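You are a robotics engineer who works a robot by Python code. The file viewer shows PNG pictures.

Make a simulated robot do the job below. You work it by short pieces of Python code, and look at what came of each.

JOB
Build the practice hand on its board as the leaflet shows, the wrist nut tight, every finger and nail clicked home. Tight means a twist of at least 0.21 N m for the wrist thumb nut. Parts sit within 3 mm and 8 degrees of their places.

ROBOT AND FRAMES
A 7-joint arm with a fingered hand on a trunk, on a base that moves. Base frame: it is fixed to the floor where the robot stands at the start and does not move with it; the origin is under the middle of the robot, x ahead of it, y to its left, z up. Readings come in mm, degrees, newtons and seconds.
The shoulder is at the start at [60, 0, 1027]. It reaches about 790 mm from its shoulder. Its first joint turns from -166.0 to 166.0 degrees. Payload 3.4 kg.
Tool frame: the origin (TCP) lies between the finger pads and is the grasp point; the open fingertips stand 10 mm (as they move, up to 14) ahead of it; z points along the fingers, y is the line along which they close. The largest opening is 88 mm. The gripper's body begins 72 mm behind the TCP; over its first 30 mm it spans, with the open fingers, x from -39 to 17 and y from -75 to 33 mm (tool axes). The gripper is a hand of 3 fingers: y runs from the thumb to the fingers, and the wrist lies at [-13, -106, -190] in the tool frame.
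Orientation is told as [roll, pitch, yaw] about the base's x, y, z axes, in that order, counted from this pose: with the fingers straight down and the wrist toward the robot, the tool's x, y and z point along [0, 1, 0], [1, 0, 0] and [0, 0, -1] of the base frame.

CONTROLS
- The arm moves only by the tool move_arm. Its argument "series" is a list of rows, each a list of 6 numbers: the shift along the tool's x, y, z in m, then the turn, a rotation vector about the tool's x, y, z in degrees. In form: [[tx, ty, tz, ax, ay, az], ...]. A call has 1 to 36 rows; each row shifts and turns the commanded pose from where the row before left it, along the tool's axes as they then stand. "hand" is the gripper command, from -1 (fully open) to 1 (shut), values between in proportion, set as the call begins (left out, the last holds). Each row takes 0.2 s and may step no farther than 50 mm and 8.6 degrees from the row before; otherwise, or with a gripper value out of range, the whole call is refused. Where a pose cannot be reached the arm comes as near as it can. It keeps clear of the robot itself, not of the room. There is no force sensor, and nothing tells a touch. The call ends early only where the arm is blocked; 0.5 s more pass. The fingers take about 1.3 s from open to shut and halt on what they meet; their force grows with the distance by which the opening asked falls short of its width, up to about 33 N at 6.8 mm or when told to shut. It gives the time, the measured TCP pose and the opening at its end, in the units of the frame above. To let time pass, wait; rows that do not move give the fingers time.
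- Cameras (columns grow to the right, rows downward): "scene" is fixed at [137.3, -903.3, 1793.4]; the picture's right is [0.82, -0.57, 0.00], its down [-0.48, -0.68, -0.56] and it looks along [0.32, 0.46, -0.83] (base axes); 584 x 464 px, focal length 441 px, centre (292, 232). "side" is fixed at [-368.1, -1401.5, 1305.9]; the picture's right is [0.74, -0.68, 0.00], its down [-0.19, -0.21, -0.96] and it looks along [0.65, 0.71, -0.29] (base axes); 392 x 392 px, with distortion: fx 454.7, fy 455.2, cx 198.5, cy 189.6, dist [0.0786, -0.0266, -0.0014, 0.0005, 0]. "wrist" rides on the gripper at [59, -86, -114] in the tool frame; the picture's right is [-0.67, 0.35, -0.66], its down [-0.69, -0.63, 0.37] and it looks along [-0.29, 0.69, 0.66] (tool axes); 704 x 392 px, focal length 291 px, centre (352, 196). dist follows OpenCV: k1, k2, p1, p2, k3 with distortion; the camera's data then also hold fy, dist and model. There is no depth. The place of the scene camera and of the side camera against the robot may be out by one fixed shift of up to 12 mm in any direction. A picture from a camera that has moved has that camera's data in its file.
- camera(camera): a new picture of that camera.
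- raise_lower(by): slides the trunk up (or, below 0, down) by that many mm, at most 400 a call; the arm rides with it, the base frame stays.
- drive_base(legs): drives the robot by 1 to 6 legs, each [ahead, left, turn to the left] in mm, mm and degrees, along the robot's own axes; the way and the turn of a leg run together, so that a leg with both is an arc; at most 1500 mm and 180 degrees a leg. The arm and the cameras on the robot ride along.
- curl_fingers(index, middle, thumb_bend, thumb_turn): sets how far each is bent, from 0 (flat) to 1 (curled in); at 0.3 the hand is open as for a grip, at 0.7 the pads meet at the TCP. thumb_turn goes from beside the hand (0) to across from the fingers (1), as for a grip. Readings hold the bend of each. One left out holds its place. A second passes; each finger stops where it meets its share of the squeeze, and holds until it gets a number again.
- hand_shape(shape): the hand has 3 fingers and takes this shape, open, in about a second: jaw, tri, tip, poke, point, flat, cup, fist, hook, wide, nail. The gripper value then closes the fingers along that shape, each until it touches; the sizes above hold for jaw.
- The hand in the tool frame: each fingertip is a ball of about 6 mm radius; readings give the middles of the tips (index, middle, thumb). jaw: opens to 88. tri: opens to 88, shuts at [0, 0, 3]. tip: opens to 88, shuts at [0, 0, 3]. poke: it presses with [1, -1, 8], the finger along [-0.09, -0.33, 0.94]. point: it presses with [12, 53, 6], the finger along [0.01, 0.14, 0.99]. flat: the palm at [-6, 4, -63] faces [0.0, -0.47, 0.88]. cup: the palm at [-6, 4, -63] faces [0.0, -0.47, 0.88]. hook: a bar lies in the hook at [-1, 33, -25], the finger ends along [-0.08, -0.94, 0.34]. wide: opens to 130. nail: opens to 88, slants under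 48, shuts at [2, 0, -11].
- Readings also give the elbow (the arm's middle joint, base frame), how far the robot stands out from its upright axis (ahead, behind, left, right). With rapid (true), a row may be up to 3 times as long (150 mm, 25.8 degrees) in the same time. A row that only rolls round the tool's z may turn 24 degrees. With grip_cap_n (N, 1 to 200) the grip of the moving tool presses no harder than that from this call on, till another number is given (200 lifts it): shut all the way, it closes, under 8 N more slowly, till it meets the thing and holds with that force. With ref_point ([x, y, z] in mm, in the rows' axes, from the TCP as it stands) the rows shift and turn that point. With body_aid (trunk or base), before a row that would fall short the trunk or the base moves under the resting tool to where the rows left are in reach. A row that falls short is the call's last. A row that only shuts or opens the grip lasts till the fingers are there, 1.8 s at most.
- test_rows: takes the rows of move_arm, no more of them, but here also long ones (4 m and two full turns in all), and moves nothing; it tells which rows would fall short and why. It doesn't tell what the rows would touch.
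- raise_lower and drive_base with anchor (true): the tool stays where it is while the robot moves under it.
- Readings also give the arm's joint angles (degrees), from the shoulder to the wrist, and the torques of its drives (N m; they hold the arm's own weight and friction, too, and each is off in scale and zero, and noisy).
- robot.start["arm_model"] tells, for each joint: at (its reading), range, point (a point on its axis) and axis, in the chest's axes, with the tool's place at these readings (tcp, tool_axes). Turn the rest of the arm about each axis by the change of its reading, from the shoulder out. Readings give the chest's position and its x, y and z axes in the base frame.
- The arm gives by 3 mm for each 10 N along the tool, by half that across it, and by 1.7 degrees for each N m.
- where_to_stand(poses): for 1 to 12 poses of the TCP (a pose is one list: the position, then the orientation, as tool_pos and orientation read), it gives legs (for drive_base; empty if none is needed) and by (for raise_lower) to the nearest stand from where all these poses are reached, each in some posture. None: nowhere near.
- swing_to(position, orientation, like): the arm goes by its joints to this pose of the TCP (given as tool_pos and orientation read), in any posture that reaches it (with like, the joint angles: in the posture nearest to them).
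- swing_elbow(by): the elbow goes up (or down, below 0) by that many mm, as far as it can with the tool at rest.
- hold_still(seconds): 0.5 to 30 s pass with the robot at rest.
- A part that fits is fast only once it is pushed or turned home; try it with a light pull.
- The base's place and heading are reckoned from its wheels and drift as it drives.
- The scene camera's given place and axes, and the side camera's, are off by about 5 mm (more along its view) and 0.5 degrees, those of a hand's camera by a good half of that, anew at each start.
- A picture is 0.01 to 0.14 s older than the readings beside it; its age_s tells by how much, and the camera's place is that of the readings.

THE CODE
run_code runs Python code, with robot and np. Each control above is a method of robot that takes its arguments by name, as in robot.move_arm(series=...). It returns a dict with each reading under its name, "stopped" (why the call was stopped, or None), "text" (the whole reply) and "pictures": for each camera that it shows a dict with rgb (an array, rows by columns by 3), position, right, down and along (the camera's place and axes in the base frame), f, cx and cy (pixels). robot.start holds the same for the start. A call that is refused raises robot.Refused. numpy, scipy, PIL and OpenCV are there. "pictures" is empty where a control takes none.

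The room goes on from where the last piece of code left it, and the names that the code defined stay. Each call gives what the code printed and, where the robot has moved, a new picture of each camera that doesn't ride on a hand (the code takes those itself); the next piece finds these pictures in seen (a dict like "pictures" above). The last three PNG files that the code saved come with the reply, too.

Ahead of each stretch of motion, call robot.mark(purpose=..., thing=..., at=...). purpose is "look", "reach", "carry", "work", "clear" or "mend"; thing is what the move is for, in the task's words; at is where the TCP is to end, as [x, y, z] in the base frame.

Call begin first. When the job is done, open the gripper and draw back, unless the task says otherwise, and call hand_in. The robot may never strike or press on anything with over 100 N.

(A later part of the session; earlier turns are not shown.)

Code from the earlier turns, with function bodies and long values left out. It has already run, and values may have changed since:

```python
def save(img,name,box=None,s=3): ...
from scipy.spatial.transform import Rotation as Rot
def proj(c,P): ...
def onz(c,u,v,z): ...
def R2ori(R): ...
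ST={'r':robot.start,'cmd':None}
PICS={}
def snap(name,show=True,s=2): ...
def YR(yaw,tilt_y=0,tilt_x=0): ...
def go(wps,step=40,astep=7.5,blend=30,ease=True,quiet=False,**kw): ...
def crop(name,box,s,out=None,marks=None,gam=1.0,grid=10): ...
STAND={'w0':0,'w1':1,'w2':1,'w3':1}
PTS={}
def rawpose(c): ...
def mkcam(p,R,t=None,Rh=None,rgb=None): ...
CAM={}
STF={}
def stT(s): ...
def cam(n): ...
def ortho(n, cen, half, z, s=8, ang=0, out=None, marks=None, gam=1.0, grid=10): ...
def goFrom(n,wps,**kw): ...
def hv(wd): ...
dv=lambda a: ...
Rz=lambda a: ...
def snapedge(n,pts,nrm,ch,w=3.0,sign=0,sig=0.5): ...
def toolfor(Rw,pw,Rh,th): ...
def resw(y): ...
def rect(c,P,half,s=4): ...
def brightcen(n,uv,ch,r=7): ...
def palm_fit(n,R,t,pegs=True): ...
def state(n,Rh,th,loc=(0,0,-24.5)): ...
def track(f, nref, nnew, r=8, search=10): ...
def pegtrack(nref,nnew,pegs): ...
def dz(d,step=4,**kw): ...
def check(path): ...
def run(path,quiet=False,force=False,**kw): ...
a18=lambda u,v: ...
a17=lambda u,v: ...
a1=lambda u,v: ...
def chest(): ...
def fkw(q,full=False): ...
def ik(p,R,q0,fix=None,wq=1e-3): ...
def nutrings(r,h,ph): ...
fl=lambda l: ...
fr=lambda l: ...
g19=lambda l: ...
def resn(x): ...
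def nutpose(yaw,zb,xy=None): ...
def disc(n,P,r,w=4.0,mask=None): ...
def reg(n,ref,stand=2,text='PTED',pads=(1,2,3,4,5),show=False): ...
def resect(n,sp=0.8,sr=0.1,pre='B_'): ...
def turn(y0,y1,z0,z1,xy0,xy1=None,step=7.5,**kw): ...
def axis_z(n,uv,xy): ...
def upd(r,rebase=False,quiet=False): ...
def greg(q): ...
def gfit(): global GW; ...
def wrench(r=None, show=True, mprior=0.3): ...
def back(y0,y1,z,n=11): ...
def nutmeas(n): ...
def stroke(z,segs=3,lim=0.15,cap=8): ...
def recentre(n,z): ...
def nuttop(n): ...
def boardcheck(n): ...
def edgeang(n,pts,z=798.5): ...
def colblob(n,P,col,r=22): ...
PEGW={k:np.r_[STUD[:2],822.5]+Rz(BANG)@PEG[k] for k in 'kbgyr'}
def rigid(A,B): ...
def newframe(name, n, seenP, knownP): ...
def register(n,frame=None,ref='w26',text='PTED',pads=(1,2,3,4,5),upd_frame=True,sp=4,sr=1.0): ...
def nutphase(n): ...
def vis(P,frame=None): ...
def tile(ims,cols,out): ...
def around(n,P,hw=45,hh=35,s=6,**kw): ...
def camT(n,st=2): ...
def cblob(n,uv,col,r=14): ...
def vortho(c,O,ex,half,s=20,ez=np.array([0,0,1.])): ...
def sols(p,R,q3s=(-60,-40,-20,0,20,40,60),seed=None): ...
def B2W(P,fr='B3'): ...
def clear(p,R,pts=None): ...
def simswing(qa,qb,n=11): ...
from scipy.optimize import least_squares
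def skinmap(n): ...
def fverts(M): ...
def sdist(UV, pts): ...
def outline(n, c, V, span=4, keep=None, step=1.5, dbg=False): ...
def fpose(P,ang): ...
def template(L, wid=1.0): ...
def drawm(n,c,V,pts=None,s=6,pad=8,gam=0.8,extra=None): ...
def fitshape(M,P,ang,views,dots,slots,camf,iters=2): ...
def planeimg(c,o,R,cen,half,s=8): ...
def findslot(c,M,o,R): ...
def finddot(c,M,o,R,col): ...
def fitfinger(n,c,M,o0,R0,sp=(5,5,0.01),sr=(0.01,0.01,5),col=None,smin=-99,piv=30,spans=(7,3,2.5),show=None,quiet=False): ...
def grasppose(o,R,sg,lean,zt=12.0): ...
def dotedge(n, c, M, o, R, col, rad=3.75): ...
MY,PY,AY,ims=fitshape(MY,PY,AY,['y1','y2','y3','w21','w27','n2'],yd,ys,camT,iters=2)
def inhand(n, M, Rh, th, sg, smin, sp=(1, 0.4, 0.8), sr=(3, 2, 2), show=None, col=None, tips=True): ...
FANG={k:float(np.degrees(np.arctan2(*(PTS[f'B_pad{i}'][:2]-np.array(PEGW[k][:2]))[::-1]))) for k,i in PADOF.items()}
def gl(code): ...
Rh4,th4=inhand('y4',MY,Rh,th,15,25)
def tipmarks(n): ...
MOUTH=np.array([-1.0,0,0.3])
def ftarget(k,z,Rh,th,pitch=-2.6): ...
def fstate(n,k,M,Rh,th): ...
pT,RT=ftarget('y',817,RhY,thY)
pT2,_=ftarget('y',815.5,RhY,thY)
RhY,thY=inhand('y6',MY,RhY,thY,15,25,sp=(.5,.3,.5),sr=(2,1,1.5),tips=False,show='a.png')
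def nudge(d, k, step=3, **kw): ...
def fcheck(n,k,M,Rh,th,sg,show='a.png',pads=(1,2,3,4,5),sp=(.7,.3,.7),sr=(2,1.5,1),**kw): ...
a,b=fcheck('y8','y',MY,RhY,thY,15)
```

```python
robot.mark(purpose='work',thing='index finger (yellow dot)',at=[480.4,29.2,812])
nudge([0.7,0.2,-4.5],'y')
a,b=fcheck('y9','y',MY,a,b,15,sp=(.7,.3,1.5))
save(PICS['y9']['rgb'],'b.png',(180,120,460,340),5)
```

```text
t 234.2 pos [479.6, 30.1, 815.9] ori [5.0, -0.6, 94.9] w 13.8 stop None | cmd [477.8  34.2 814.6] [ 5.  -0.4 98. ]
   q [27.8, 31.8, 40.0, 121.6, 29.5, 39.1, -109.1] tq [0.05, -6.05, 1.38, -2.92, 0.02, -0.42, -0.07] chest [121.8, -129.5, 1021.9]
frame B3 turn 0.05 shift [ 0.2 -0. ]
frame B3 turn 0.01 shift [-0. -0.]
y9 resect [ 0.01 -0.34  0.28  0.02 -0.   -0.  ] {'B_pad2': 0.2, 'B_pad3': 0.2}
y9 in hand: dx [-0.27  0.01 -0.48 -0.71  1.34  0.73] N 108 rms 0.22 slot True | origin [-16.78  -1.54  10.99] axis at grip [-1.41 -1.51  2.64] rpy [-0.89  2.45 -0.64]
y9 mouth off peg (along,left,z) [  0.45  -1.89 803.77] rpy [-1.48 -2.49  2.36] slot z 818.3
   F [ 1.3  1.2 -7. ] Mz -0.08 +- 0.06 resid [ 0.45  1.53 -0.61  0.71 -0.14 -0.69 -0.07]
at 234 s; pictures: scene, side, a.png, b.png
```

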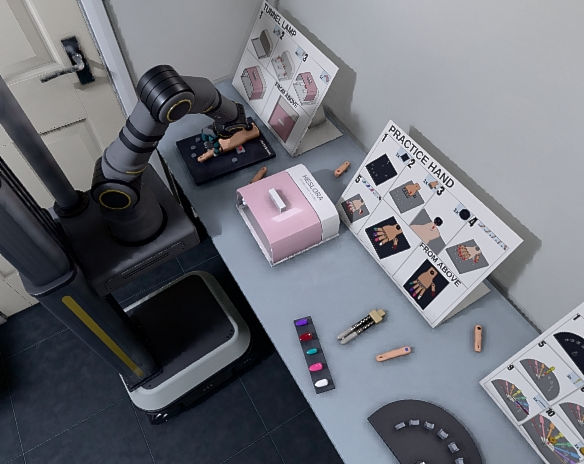

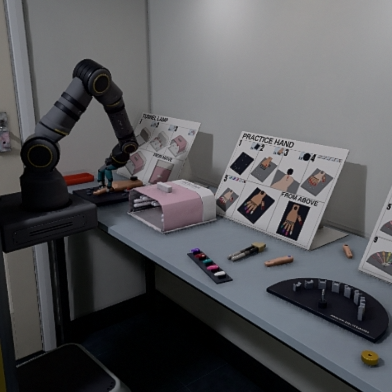

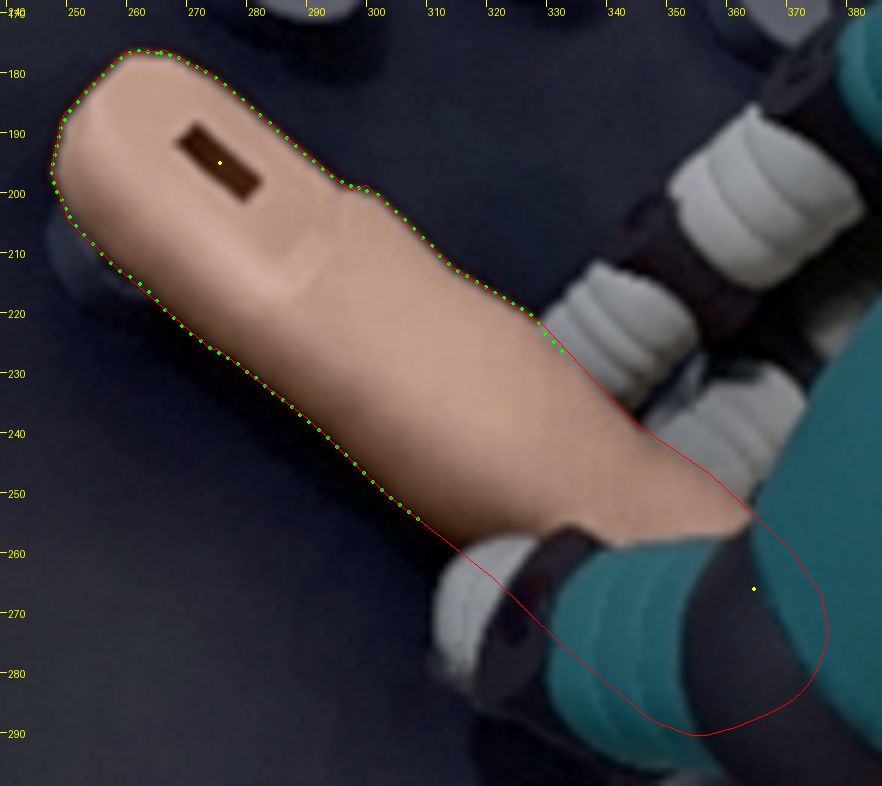

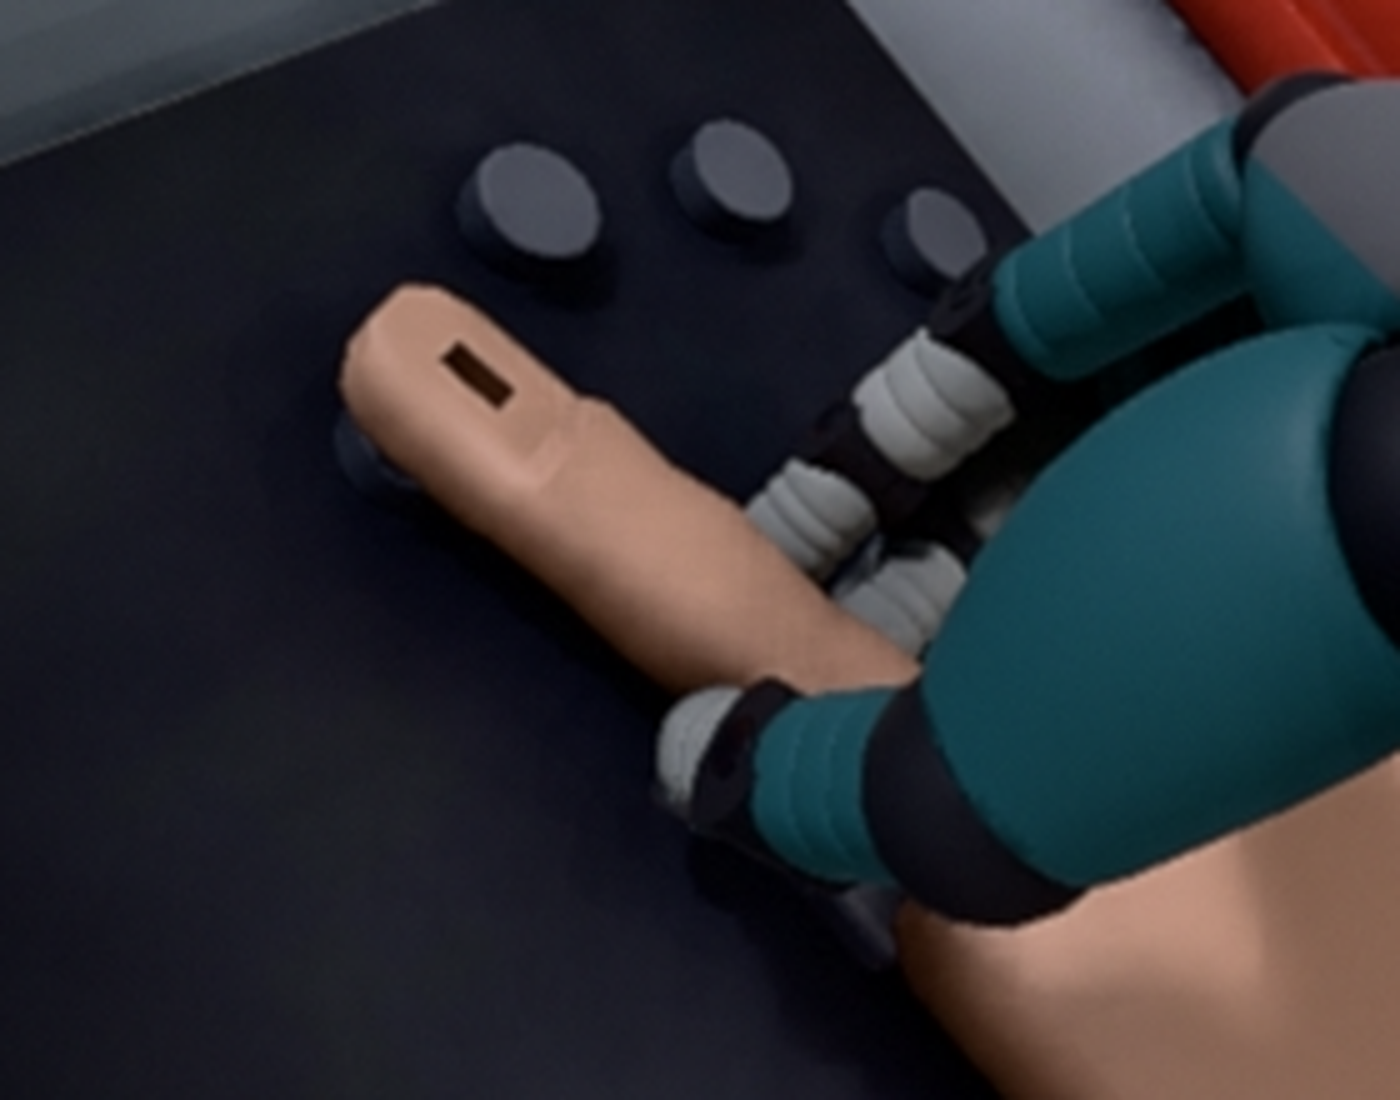

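```python
print({k:np.round(v,1).tolist() for k,v in PTS.items() if k.startswith('B_')})
save(PICS['y9']['rgb'],'a.png',None,2)
ortho('y5',(440,50),(110,130),799,4,-4.5,out='b.png',gam=0.6)
```

```text
{'B_pin': [554.2, 61.7, 808.7], 'B_cBR': [643.3, -60.5, 797.3], 'B_tP': [632.5, 12.4, 799.1], 'B_tT': [630.0, -7.5, 799.0], 'B_tE': [628.5, -25.0, 799.0], 'B_tD': [627.1, -47.7, 799.1], 'B_stud': [614.3, 56.6, 834.4], 'B_pad5': [521.7, -20.5, 805.5], 'B_pegy': [494.6, 35.6, 814.9], 'B_pegg': [492.1, 57.4, 813.9], 'B_pegr': [557.3, 7.7, 813.9], 'B_pad1': [463.9, 118.7, 805.8], 'B_pad2': [437.1, 94.0, 805.8], 'B_pad4': [435.8, 30.0, 805.3], 'B_pad3': [424.2, 62.7, 805.6]}
at 234 s; pictures: a.png, b.png
```

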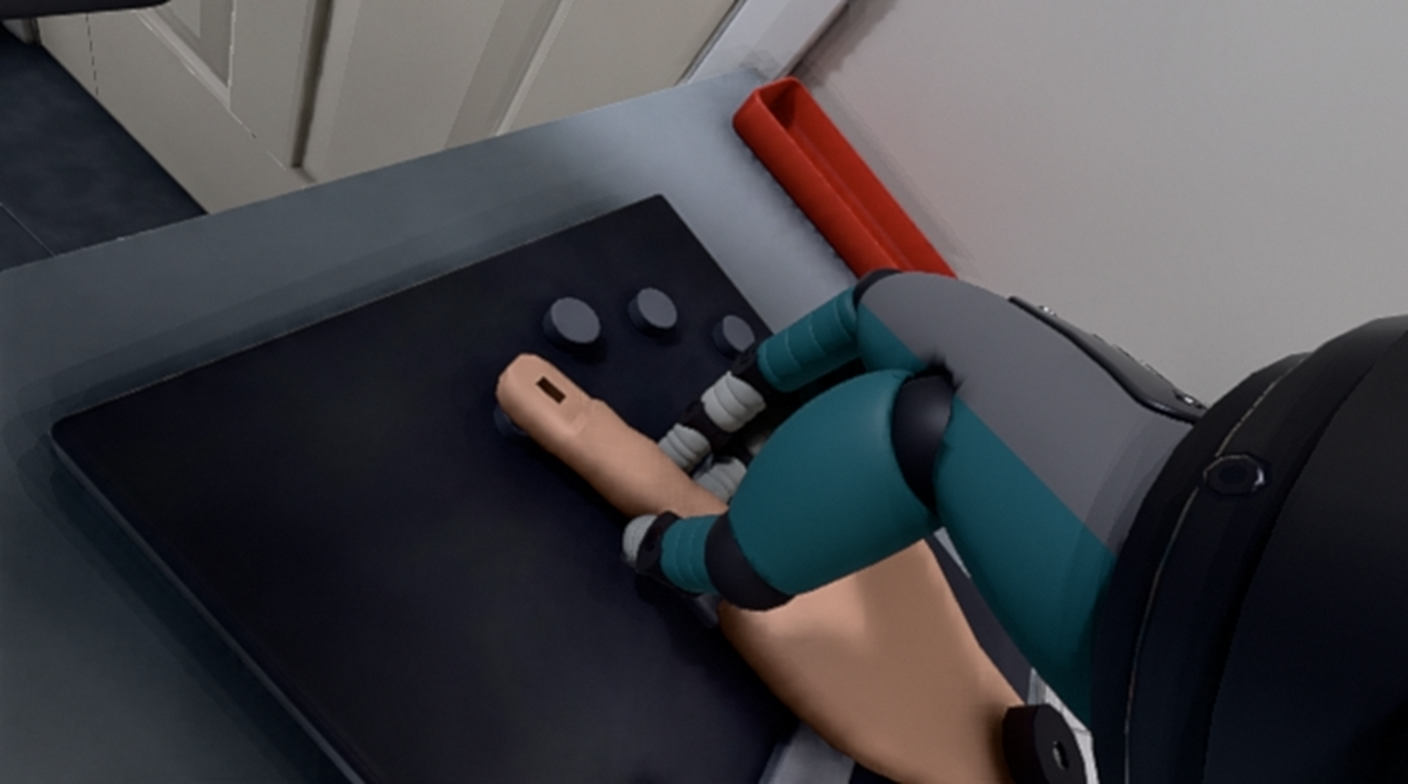

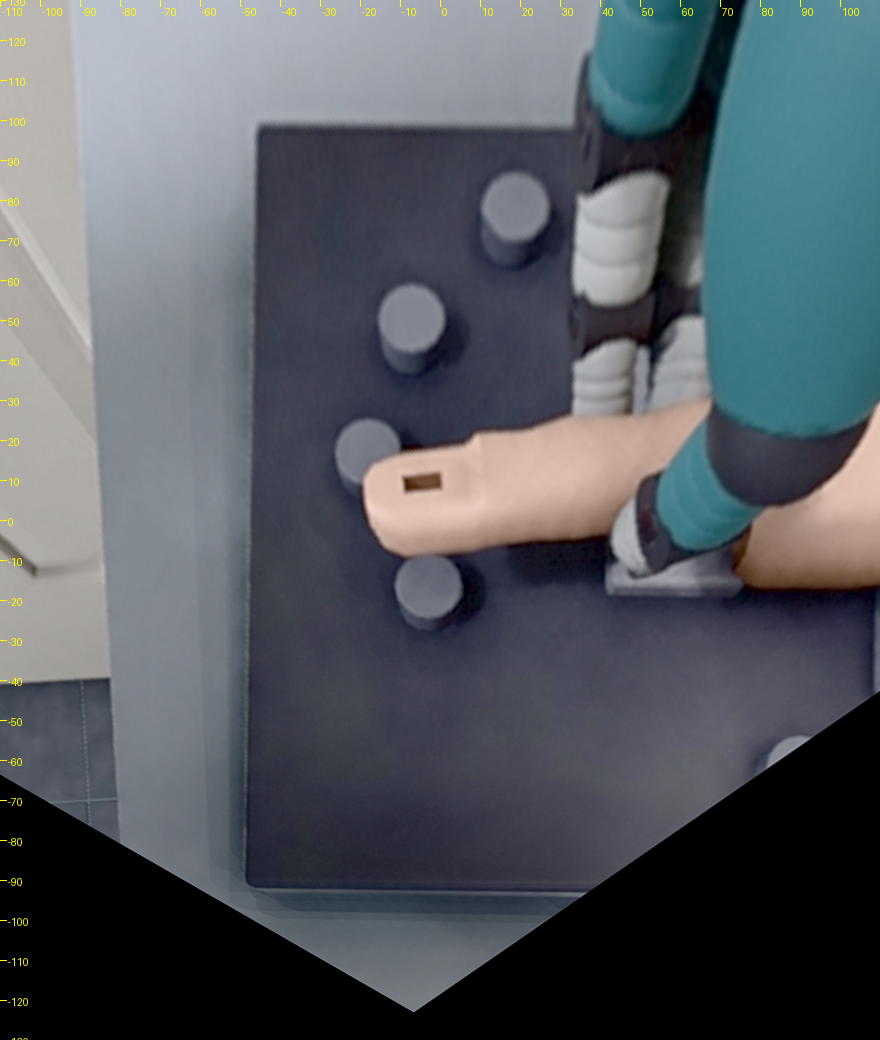

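```python
ZE=798.3
def bpt(u,v,z=ZE): return np.r_[np.array([440,50])+(Rz(-4.5)@[u,v,0])[:2],z]
EDG={'front':[bpt(-48.3,-85),bpt(-45.8,92),-dv(-5)],'left':[bpt(-40,98.5),bpt(190,96),dv(85)],'right':[bpt(-42,-92),bpt(190,-95),dv(-95)]}
def edgepts(n,c,k,w=3,N=40):
    A,B,out=EDG[k];P=A+np.linspace(0,1,N)[:,None]*(B-A);ok=(P-c['position'])@c['along']>30;P=P[ok];q=proj(c,P);nn=proj(c,P+out)-q;tg=proj(c,P+(B-A)/200)-q;tg/=np.linalg.norm(tg,axis=1)[:,None]
    nn=nn-tg*(nn*tg).sum(1)[:,None];nn/=np.linalg.norm(nn,axis=1)[:,None];ok=(q[:,0]>8)&(q[:,0]<696)&(q[:,1]>8)&(q[:,1]<384);q,nn=q[ok],nn[ok]
    a=np.asarray(PICS[n]['rgb']).astype(float)
    if not len(q): return np.zeros((0,2))
    col=lambda p:a[np.clip(p[:,1].astype(int),0,391),np.clip(p[:,0].astype(int),0,703)]
    ci,co=col(q-nn*(w+2)),col(q+nn*(w+2))
    ok=(ci.sum(1)<0.8*co.sum(1))&(ci[:,2]>=ci[:,0]+2)&(ci[:,1]<ci[:,0]+10)&(co[:,2]>=co[:,0])&(co[:,1]<co[:,0]*1.45)&(co.sum(1)>90)
    if not ok.any(): return np.zeros((0,2))
    o=snapedge(n,q[ok],nn[ok],a.sum(-1),w,1);return o[~np.isnan(o[:,0])]
def linedist(c,A,B,U):
    nrm=np.cross(A-c['position'],B-c['position']);l=np.array([nrm@c['right'],nrm@c['down'],nrm@c['along']])
    return (np.c_[U[:,0]-c['cx'],U[:,1]-c['cy'],np.full(len(U),c['f'])]@l)/np.hypot(l[0],l[1])
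for n in ['y5','w21','w22','w26','w45','w16','w17']:
    c=cam(n);s_=n
    for k in EDG:
        U=edgepts(n,c,k,4)
        if len(U)>4:
            Q=np.array([onz(c,*u,ZE) for u in U]);A,B,out=EDG[k];t=(Q-A)@(B-A)/np.linalg.norm(B-A);d=(Q-A)@out;pf=np.polyfit(t,d,1)
            s_+='  %s N%d t%.0f..%.0f d %.2f..%.2f sd %.2f'%(k,len(U),t.min(),t.max(),np.polyval(pf,t.min()),np.polyval(pf,t.max()),np.std(d-np.polyval(pf,t)))
    print(s_)
```

```text
y5  front N36 t0..177 d 0.45..-0.50 sd 0.08  left N20 t-0..231 d 1.45..0.89 sd 0.02
w21  left N33 t41..230 d 1.95..1.62 sd 0.06  right N17 t137..232 d 0.68..0.92 sd 0.27
w22  front N8 t145..177 d -0.77..-0.75 sd 0.05  left N31 t-1..177 d 1.51..1.93 sd 0.06  right N6 t178..208 d 0.24..0.25 sd 0.01
w26  front N9 t140..177 d -0.94..-0.94 sd 0.12  left N28 t-1..159 d 1.56..1.96 sd 0.09  right N21 t107..226 d 0.16..0.31 sd 0.03
w45  left N37 t17..230 d 2.19..0.83 sd 1.01
w16  right N30 t18..232 d -0.76..-0.78 sd 0.04
w17  right N30 t18..232 d 0.24..-0.04 sd 0.08
at 234 s; pictures: none, as the robot has not moved
```

```python
for k,(d0,d1) in dict(front=(0.4,-0.6),left=(1.5,1.75),right=(0.1,0.2)).items():
    A,B_,out=EDG[k];EDG[k]=[A+d0*out,B_+d1*out,out]
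def reg2(n,frame='B3',pads=(1,2,3,4,5),text='',quiet=False,wide=False):
    STAND[n]=frame;CAM.pop(n,None);p,R=rawpose(PICS[n]);Rz_,t=stT(frame);p=Rz_@p+t;R=Rz_@R
    mk=lambda x:mkcam(p+x[:3],Rot.from_rotvec(np.radians(x[3:])).as_matrix()@R,rgb=PICS[n]['rgb']);x=np.zeros(6)
    for it,w in enumerate((9,5,3,2.5) if wide else (5,3,2.5)):
        c=CAM[n]=mk(x);E={k:edgepts(n,c,k,w) for k in EDG};E={k:v for k,v in E.items() if len(v)>3};U={}
        for k in pads:
            f=f'B_pad{k}'
            try: d=disc(n,PTS[f],7.7)
            except Exception: d=None
            if d and abs(d[1]-7.7)<0.25 and d[2]<0.15: U[f]=np.array(d[0])
        def res(x,parts=False):
            c=mk(x);r={f:(proj(c,PTS[f])-u)/0.25 for f,u in U.items()}
            r.update({k:linedist(c,*EDG[k][:2],v)/0.3 for k,v in E.items()})
            if parts: return r
            rho=lambda v:np.sign(v)*np.sqrt(8*np.log1p(v*v/8))
            return np.concatenate([rho(v)*(1 if k in U else np.sqrt(2.5/max(len(v),8))) for k,v in r.items()]+[x[:3]/[5,5,0.7],x[3:]/[0.12,0.12,1.5]])
        s=least_squares(res,x);x=s.x
    CAM[n]=c=mk(x);r=res(x,True)
    # keep the frame up to date (turn and shift in the plane)
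    Rr=Rz(x[5]);Rt=Rr@Rz_;tt=Rr@(t-p)+p+[x[0],x[1],0];c0_=np.array([450,-200,0.]);STF[frame]=np.r_[(tt-c0_+Rt@c0_)[:2],np.degrees(np.arctan2(Rt[1,0],Rt[0,0]))]
    if not quiet:
        with np.printoptions(precision=2,suppress=True): print(n,'reg',x,'tp',c['tp'],{k.replace('B_',''):round(float(np.median(np.abs(v)))*.27,2) for k,v in r.items()})
    return c
for n in ['y5','y6','y7','y8','y9']:
    reg2(n);a,b=inhand(n,MY,Rh4,th4+[0,0.7,0],15,25,sp=(1,.4,.7),sr=(2,.7,3),tips=False);fstate(n,'y',MY,a,b)
```

```text
y5 reg [-0.29 -0.33 -0.13  0.11 -0.15 -0.2 ] tp [478.89  34.25 834.37] {'pad1': 0.2, 'pad2': 0.15, 'pad3': 0.15, 'pad4': 0.25, 'front': 0.45, 'left': 0.09}
y5 in hand: dx [-0.28  0.24  0.54 -0.16 -1.29 -2.39] N 106 rms 0.25 slot True | origin [-16.48  -2.39   9.99] axis at grip [-1.06 -1.48  1.77] rpy [ 0.01  2.94 -3.36]
y5 mouth off peg (along,left,z) [ -0.96   1.76 823.58] rpy [-0.04 -0.88 -2.74] slot z 836.4
y6 reg [-0.17 -0.43 -0.15  0.04 -0.11  0.07] tp [477.54  36.05 826.12] {'pad1': 0.14, 'pad2': 0.13, 'pad3': 0.18, 'front': 0.44, 'left': 0.09}
y6 in hand: dx [-0.45  0.31  0.28 -0.49 -1.97 -1.25] N 107 rms 0.25 slot True | origin [-16.58  -2.11  10.42] axis at grip [-1.25 -1.55  2.02] rpy [-0.24  2.26 -2.21]
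y6 mouth off peg (along,left,z) [  0.34  -1.11 814.51] rpy [-0.52 -2.81  0.55] slot z 829.3
y7 reg [ 0.28  0.66 -0.8  -0.   -0.14 -0.19] tp [477.37  35.39 823.56] {'pad2': 0.11, 'pad3': 0.19, 'pad4': 0.08, 'front': 0.33, 'left': 0.03}
y7 in hand: dx [-0.66  0.45  0.29 -0.56 -2.03 -0.29] N 107 rms 0.25 slot True | origin [-16.79  -1.99  10.4 ] axis at grip [-1.45 -1.69  1.99] rpy [-0.26  2.2  -1.26]
y7 mouth off peg (along,left,z) [  0.37  -0.61 811.96] rpy [-0.68 -2.85  1.47] slot z 826.8
y8 reg [-0.23  0.12 -0.2   0.04 -0.13  0.03] tp [477.75  36.24 819.45] {'pad2': 0.16, 'pad3': 0.19, 'front': 0.36, 'left': 0.09}
y8 in hand: dx [-0.36  0.43  0.42 -0.56 -2.26 -0.97] N 107 rms 0.25 slot True | origin [-16.44  -2.14  10.36] axis at grip [-1.15 -1.67  1.88] rpy [-0.29  1.96 -1.93]
y8 mouth off peg (along,left,z) [  0.25  -1.24 807.91] rpy [-0.61 -3.11  0.78] slot z 823.1
y9 reg [ 0.27 -0.27  0.    0.06 -0.1   0.01] tp [477.14  36.2  815.64] {'pad2': 0.17, 'pad3': 0.17, 'front': 0.26, 'left': 0.08}
y9 in hand: dx [-0.58  0.37 -0.12 -1.1  -0.92 -0.2 ] N 108 rms 0.23 slot True | origin [-16.9   -1.81  10.53] axis at grip [-1.41 -1.62  2.41] rpy [-0.79  3.3  -1.15]
y9 mouth off peg (along,left,z) [  0.39  -1.65 803.99] rpy [-1.36 -1.54  1.55] slot z 817.5
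at 234 s; pictures: none, as the robot has not moved
```

```python
def fcheck(n,k,M,Rh,th,sg,show='a.png',pads=(1,2,3,4,5),sp=(1,.4,.7),sr=(2,.7,3),**kw):
    snap(n,False);reg2(n,pads=pads);a,b=inhand(n,M,Rh,th,sg,sg+10,sp=sp,sr=sr,tips=False,show=show,**kw);fstate(n,k,M,a,b);wrench();return a,b
nudge([0,0.4,-3],'y',step=1.5,hand=1,grip_cap_n=16)
a,b=fcheck('y10','y',MY,a,b,15,sp=(.7,.3,1.5),sr=(2,2,1))
tile([crop(n,(230,120,400,300),4.5,gam=0.7) for n in ['y9','y10']],2,'b.png')
```

```text
t 235.2 pos [478.4, 28.8, 815.8] ori [4.9, -0.6, 94.8] w 13.0 stop None | cmd [477.8  33.8 811.6] [ 5.  -0.4 98. ]
   q [27.8, 32.0, 40.0, 121.6, 29.5, 38.9, -109.3] tq [0.05, -4.79, 0.52, -1.1, -0.42, -0.47, -0.08] chest [121.7, -129.6, 1022.0]
y10 reg [ 2.11  0.06 -0.45  0.03 -0.1   0.16] tp [477.36  36.08 815.17] {'pad1': 0.13, 'pad2': 0.11, 'pad3': 0.16, 'front': 0.45, 'left': 0.02}
y10 in hand: dx [ 0.31  0.04  0.65 -0.72 -1.03  0.35] N 108 rms 0.22 slot True | origin [-16.41  -1.64  10.17] axis at grip [-1.06 -1.66  1.78] rpy [-1.49  2.28 -0.78]
y10 mouth off peg (along,left,z) [  0.63  -1.7  803.92] rpy [-2.09 -2.47  2.06] slot z 818.4
   F [ -0.4   0.7 -12.7] Mz -0.10 +- 0.06 resid [ 0.45  2.83 -1.47  2.5  -0.57 -0.75 -0.08]
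at 235 s; pictures: scene, side, a.png, b.png
```

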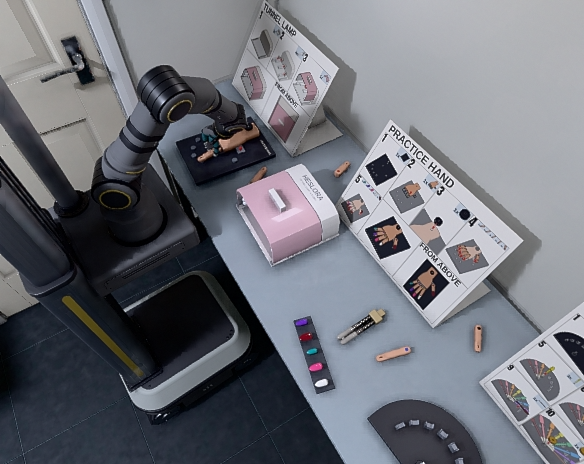

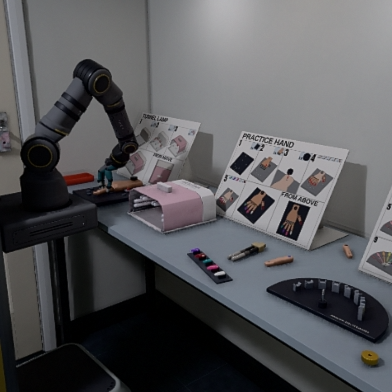

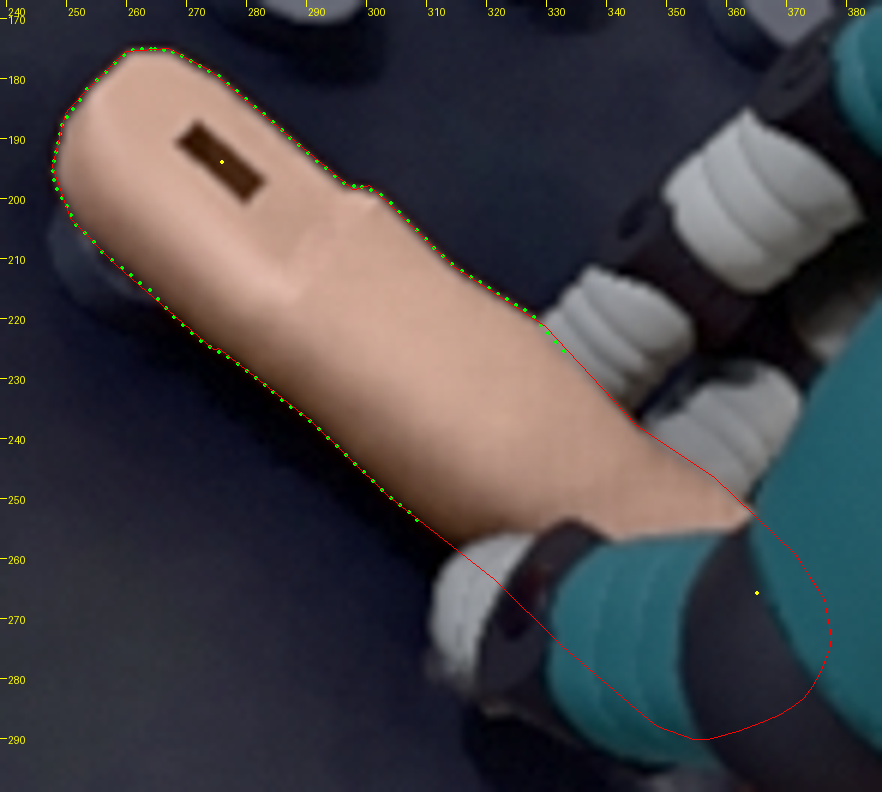

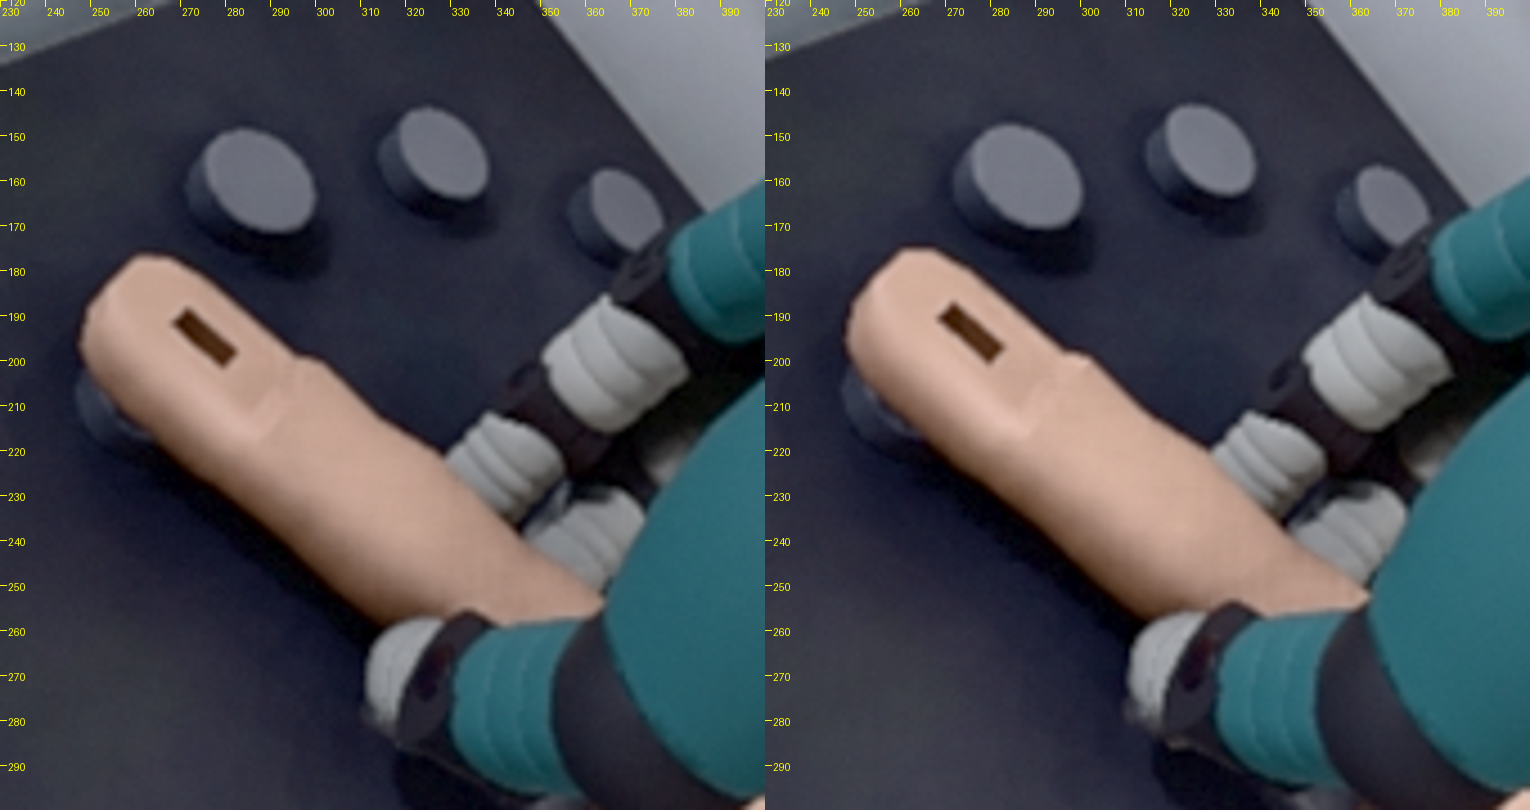

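```python
nudge([0,0,6.6],'y',step=3)
a2,b2=fcheck('y11','y',MY,a,b,15,sp=(.7,.3,1.5),sr=(2,2,1))
tile([crop(n,(230,120,400,300),4.5,gam=0.7) for n in ['y10','y11']],2,'b.png')
```

```text
t 236.1 pos [480.3, 28.7, 815.7] ori [5.0, -0.4, 94.9] w 12.5 stop None | cmd [477.8  33.8 818.2] [ 5.  -0.4 98. ]
   q [28.0, 31.4, 40.1, 121.7, 29.5, 39.3, -109.0] tq [-0.84, -8.33, 2.73, -4.07, 0.49, 0.89, 0.09] chest [122.7, -129.1, 1021.6]
y11 reg [-2.25 -0.2  -0.34  0.06 -0.09 -0.09] tp [477.38  35.39 816.14] {'pad2': 0.16, 'pad3': 0.21, 'front': 0.31, 'left': 0.09}
y11 in hand: dx [-0.14 -0.09 -0.36 -0.22  0.32 -0.17] N 108 rms 0.23 slot True | origin [-16.61  -1.55  10.44] axis at grip [-1.22 -1.56  2.13] rpy [-1.72  2.59 -0.96]
y11 mouth off peg (along,left,z) [  0.52  -1.06 804.57] rpy [-2.19 -2.3   1.83] slot z 818.9
   F [-1.3 -0.   5.6] Mz 0.02 +- 0.06 resid [-0.44 -0.84  0.73 -0.41  0.32  0.64  0.09]
at 236 s; pictures: scene, side, a.png, b.png
```

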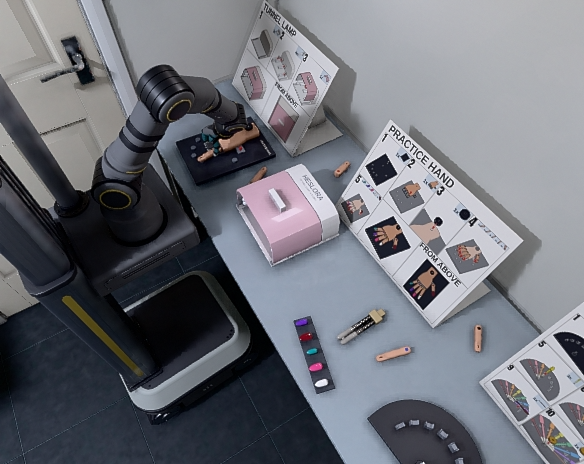

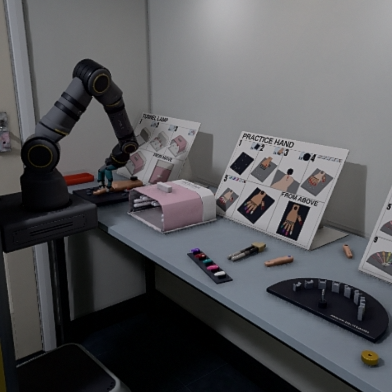

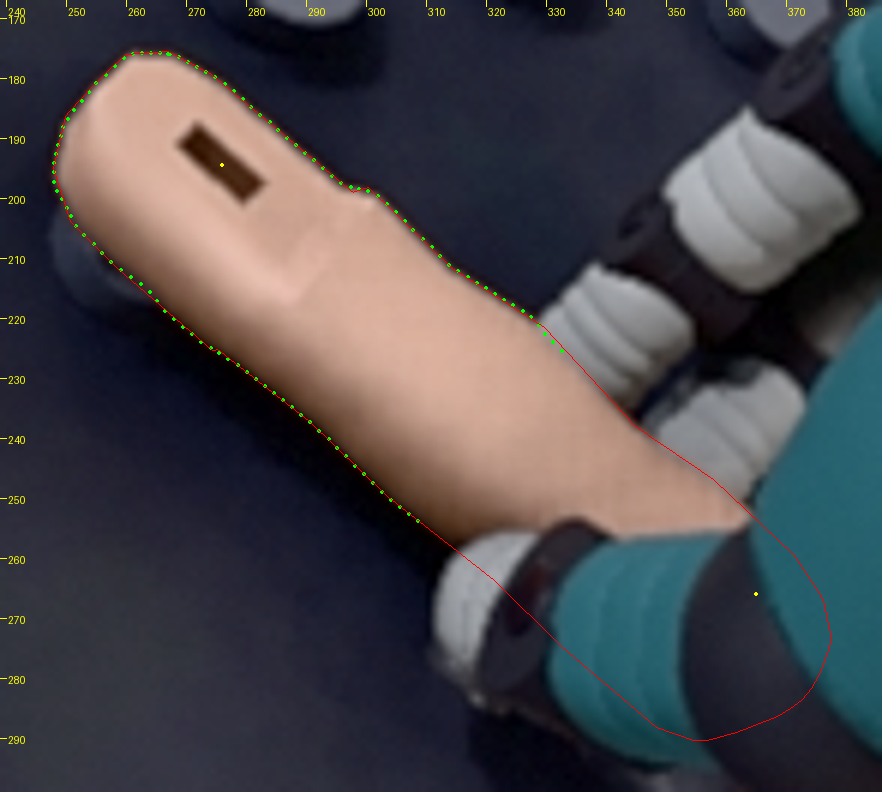

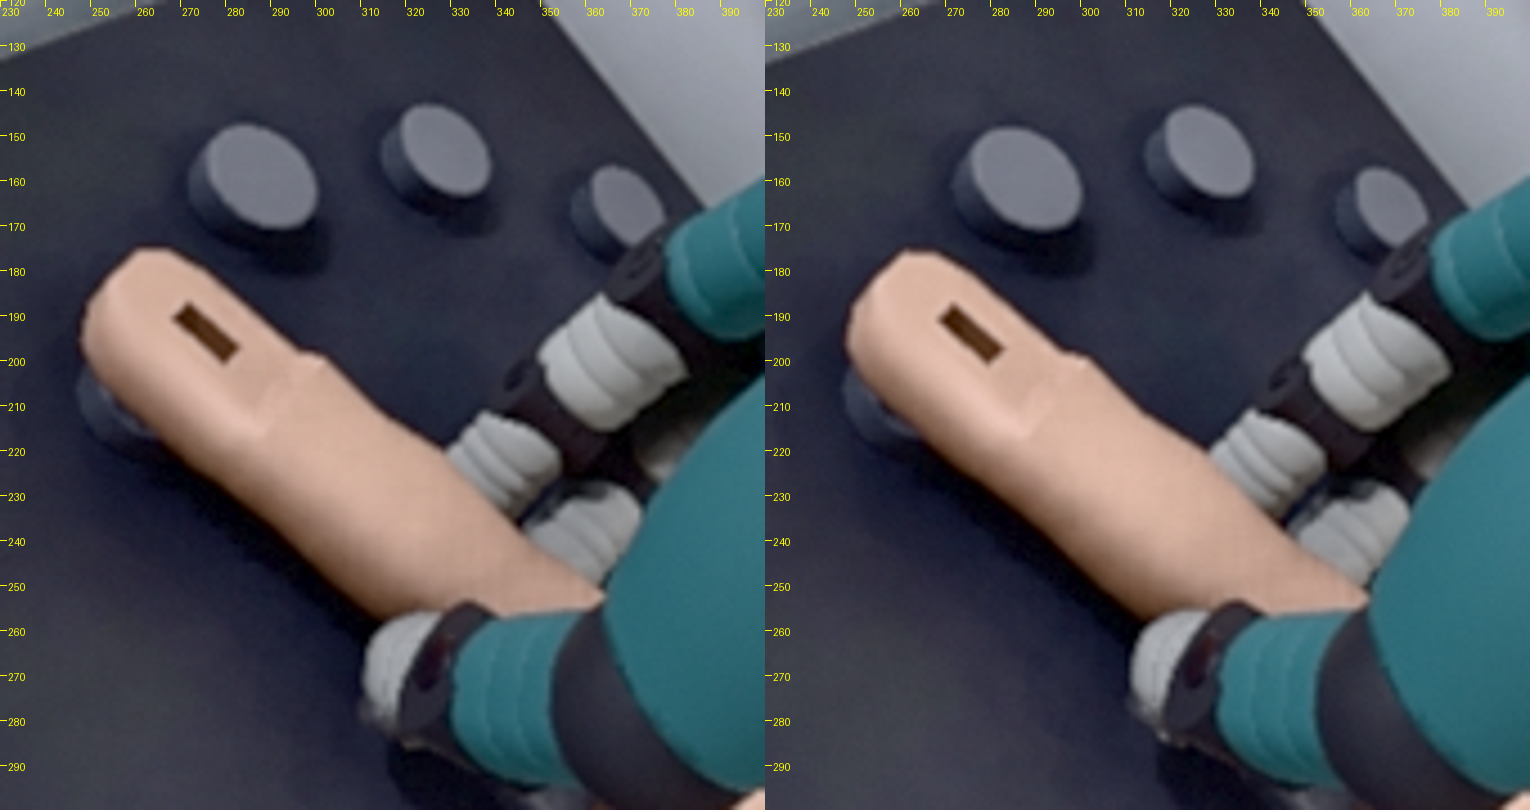

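```python
robot.mark(purpose='clear',thing='index finger (yellow dot)',at=[480,29,862])
p,R=ST['cmd'];run([(p+[0,0,0],R),(p+[0,-0.3,3],R),(p+[0,-0.5,12],R),(p+[0,-1,27],R),(p+[0,-2,40],R),(p+[0,-2,45],R)],hand=hv(20))
snap('y12');reg2('y12')
oI,RI,inf=fitfinger('y12',cam('y12'),MY,*( (lambda Rw:(np.r_[PEGW['y'][:2],804.5]-Rw@MOUTH,Rw))(Rz(FANG['y'])@Rot.from_euler('y',-2.3,degrees=True).as_matrix()) ),sp=(1,1,1),sr=(1,1,1),col='y',show='a.png')
print(oI+RI@MOUTH,PEGW['y'])
```

```text
t 238.4 pos [480.4, 26.5, 864.8] ori [5.0, -0.4, 94.9] w 19.1 stop None | cmd [477.8  31.8 863.2] [ 5.  -0.4 98. ]
   q [31.0, 22.5, 42.9, 121.6, 31.7, 47.2, -106.3] tq [-0.15, -6.57, 1.54, -4.28, 0.27, 0.35, 0.01] chest [122.2, -129.2, 1021.8]
y12 reg [ 0.17  0.52 -0.75 -0.   -0.08  0.18] tp [477.6   32.75 863.62] {'pad1': 0.1, 'pad2': 0.1, 'pad3': 0.23, 'front': 0.54, 'left': 0.0}
y12 fit dx [ 0.5   1.14  2.06 -0.19  0.28  1.56] sd [0.07 0.24 0.46 0.78 0.63 0.33] N 133 rms 0.35 mean 0.07 slot [ 0.18 -0.05] dot [] | o [493.36  34.77 806.46] rpy [  -0.24   -2.02 -173.43]
[494.4  34.9 806.7] [494.7  35.2 814.2]
at 238 s; pictures: scene, side, y12.png, a.png
```

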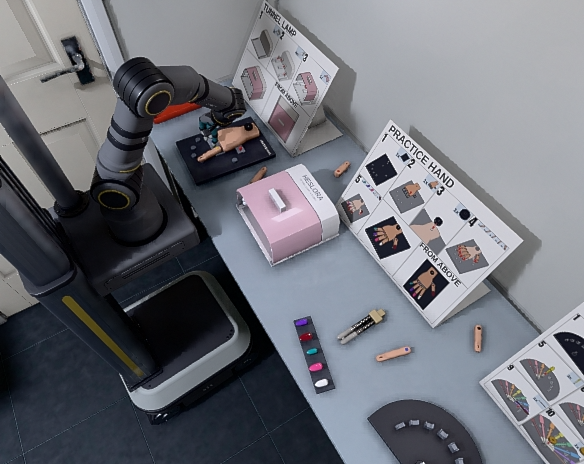

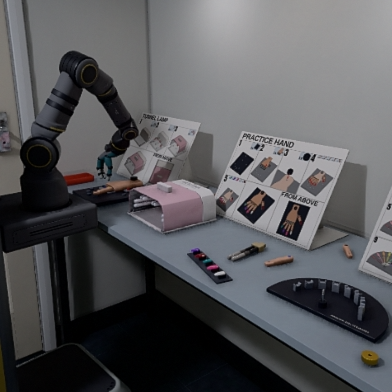

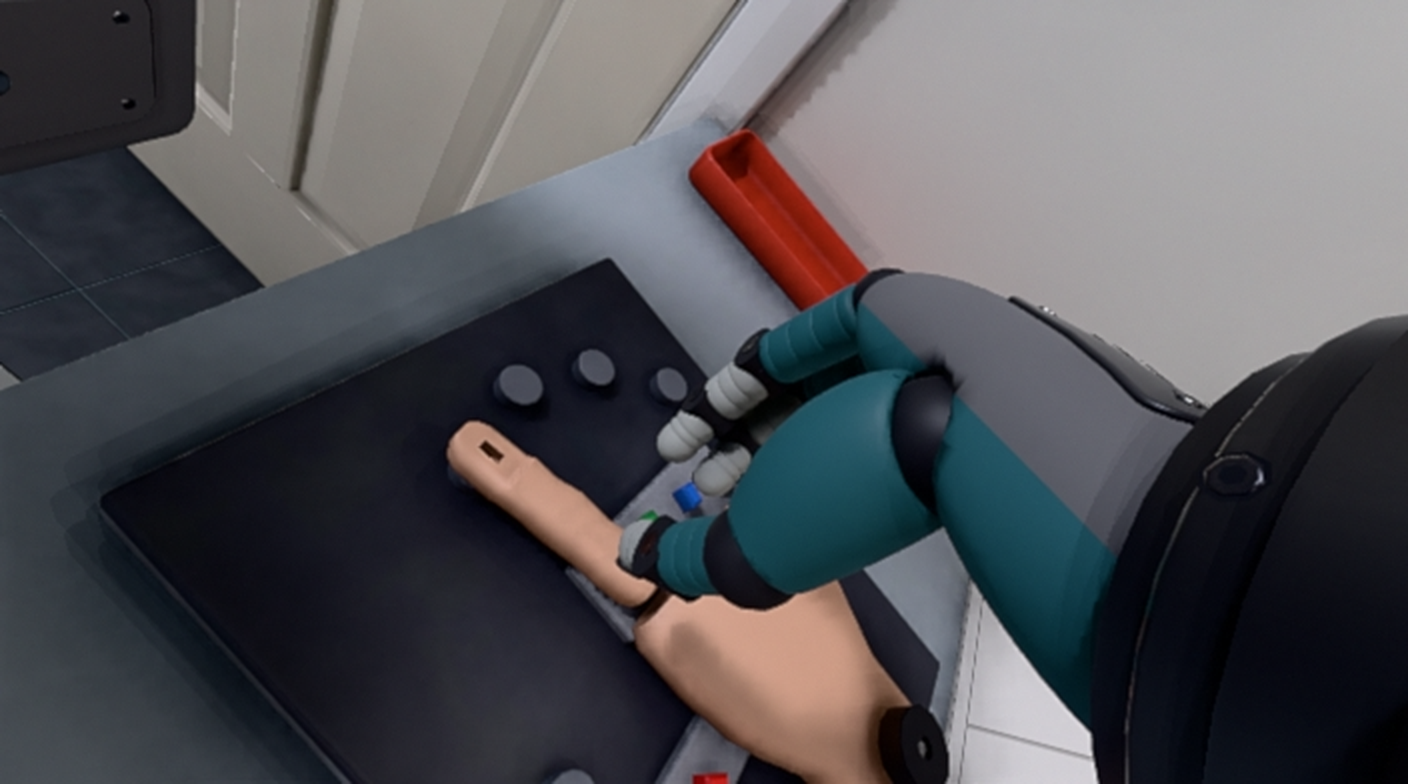

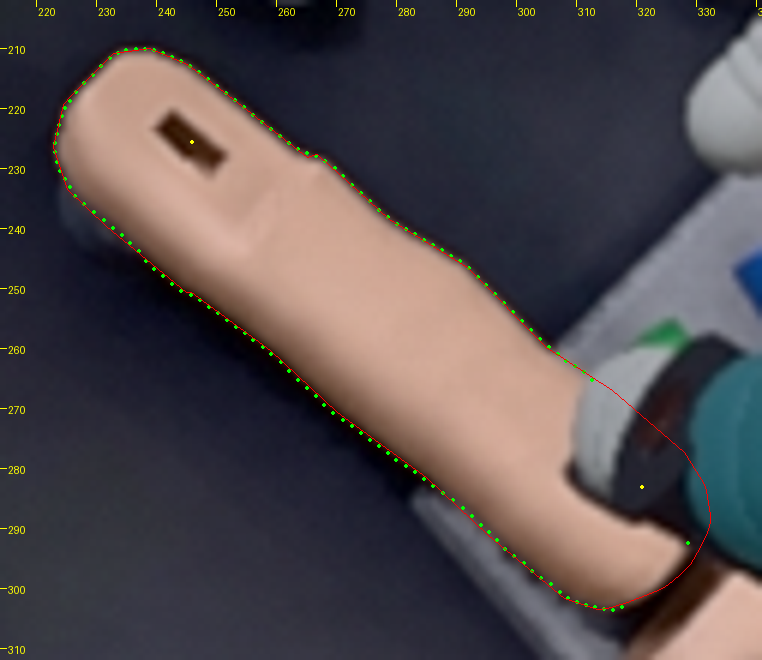

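```python
def scaled(M,L,wid=1.0,hgt=1.0):
    s=np.array(M['s']).copy();L0=M['L'];s2=s.copy();s2[4:7]=s[4:7]*L/L0;s2[7:]=s[7:]+L-L0
    return dict(s=s2,a=np.array(M['a'])*wid,t=np.array(M['t'])*hgt,b=np.array(M['b']),n=M['n'],L=L,zd=M['zd']*hgt,zs=M['zs']*hgt)
MG=scaled(MY,67.4);oG,RG=fpose((515.4,-133.7),25.6)
pG,RGt=grasppose(oG,RG,43,0);print(pG,R2ori(RGt))
robot.mark(purpose='reach',thing='middle finger (green dot)',at=[float(x) for x in pG])
STAND['y12']=2;CAM.pop('y12');c=cam('y12');p0=c['tp']
goFrom('y12',[(p0+[15,-30,10],YR(55)),((p0+pG)/2+[10,-15,45],YR(0)),(pG+[0,3,70],YR(-55)),(pG+[0,0,32],RGt)],blend=25,astep=8.4,hand=hv(40))
snap('g1');STAND['g1']=2;reg2('y12',quiet=True)
o1,R1,inf=fitfinger('g1',cam('g1'),MG,oG,RG,col='g',show='a.png')
```

```text
[ 554.2 -115.1  791.5] [  0.    0.  -64.4]
t 243.0 pos [554.4, -115.2, 820.4] ori [0.2, 0.2, -64.0] w 39.0 stop None | cmd [ 554.2 -115.1  823.5] [  0.    0.  -64.4]
   q [94.4, -69.9, 99.9, 124.1, 51.5, 41.0, 45.0] tq [-0.18, 6.7, -5.52, -1.38, -0.22, -0.37, 0.02] chest [121.2, -128.8, 1022.6]
g1 fit dx [ 0.94  1.84  0.   -0.    0.   -0.21] sd [0.08 0.06 0.01 0.01 0.01 0.11] N 116 rms 0.28 mean 0.02 slot [0.59 0.1 ] dot [] | o [ 515.4  -131.54  779.5 ] rpy [-0.    0.   25.39]
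at 243 s; pictures: scene, side, g1.png, a.png
```

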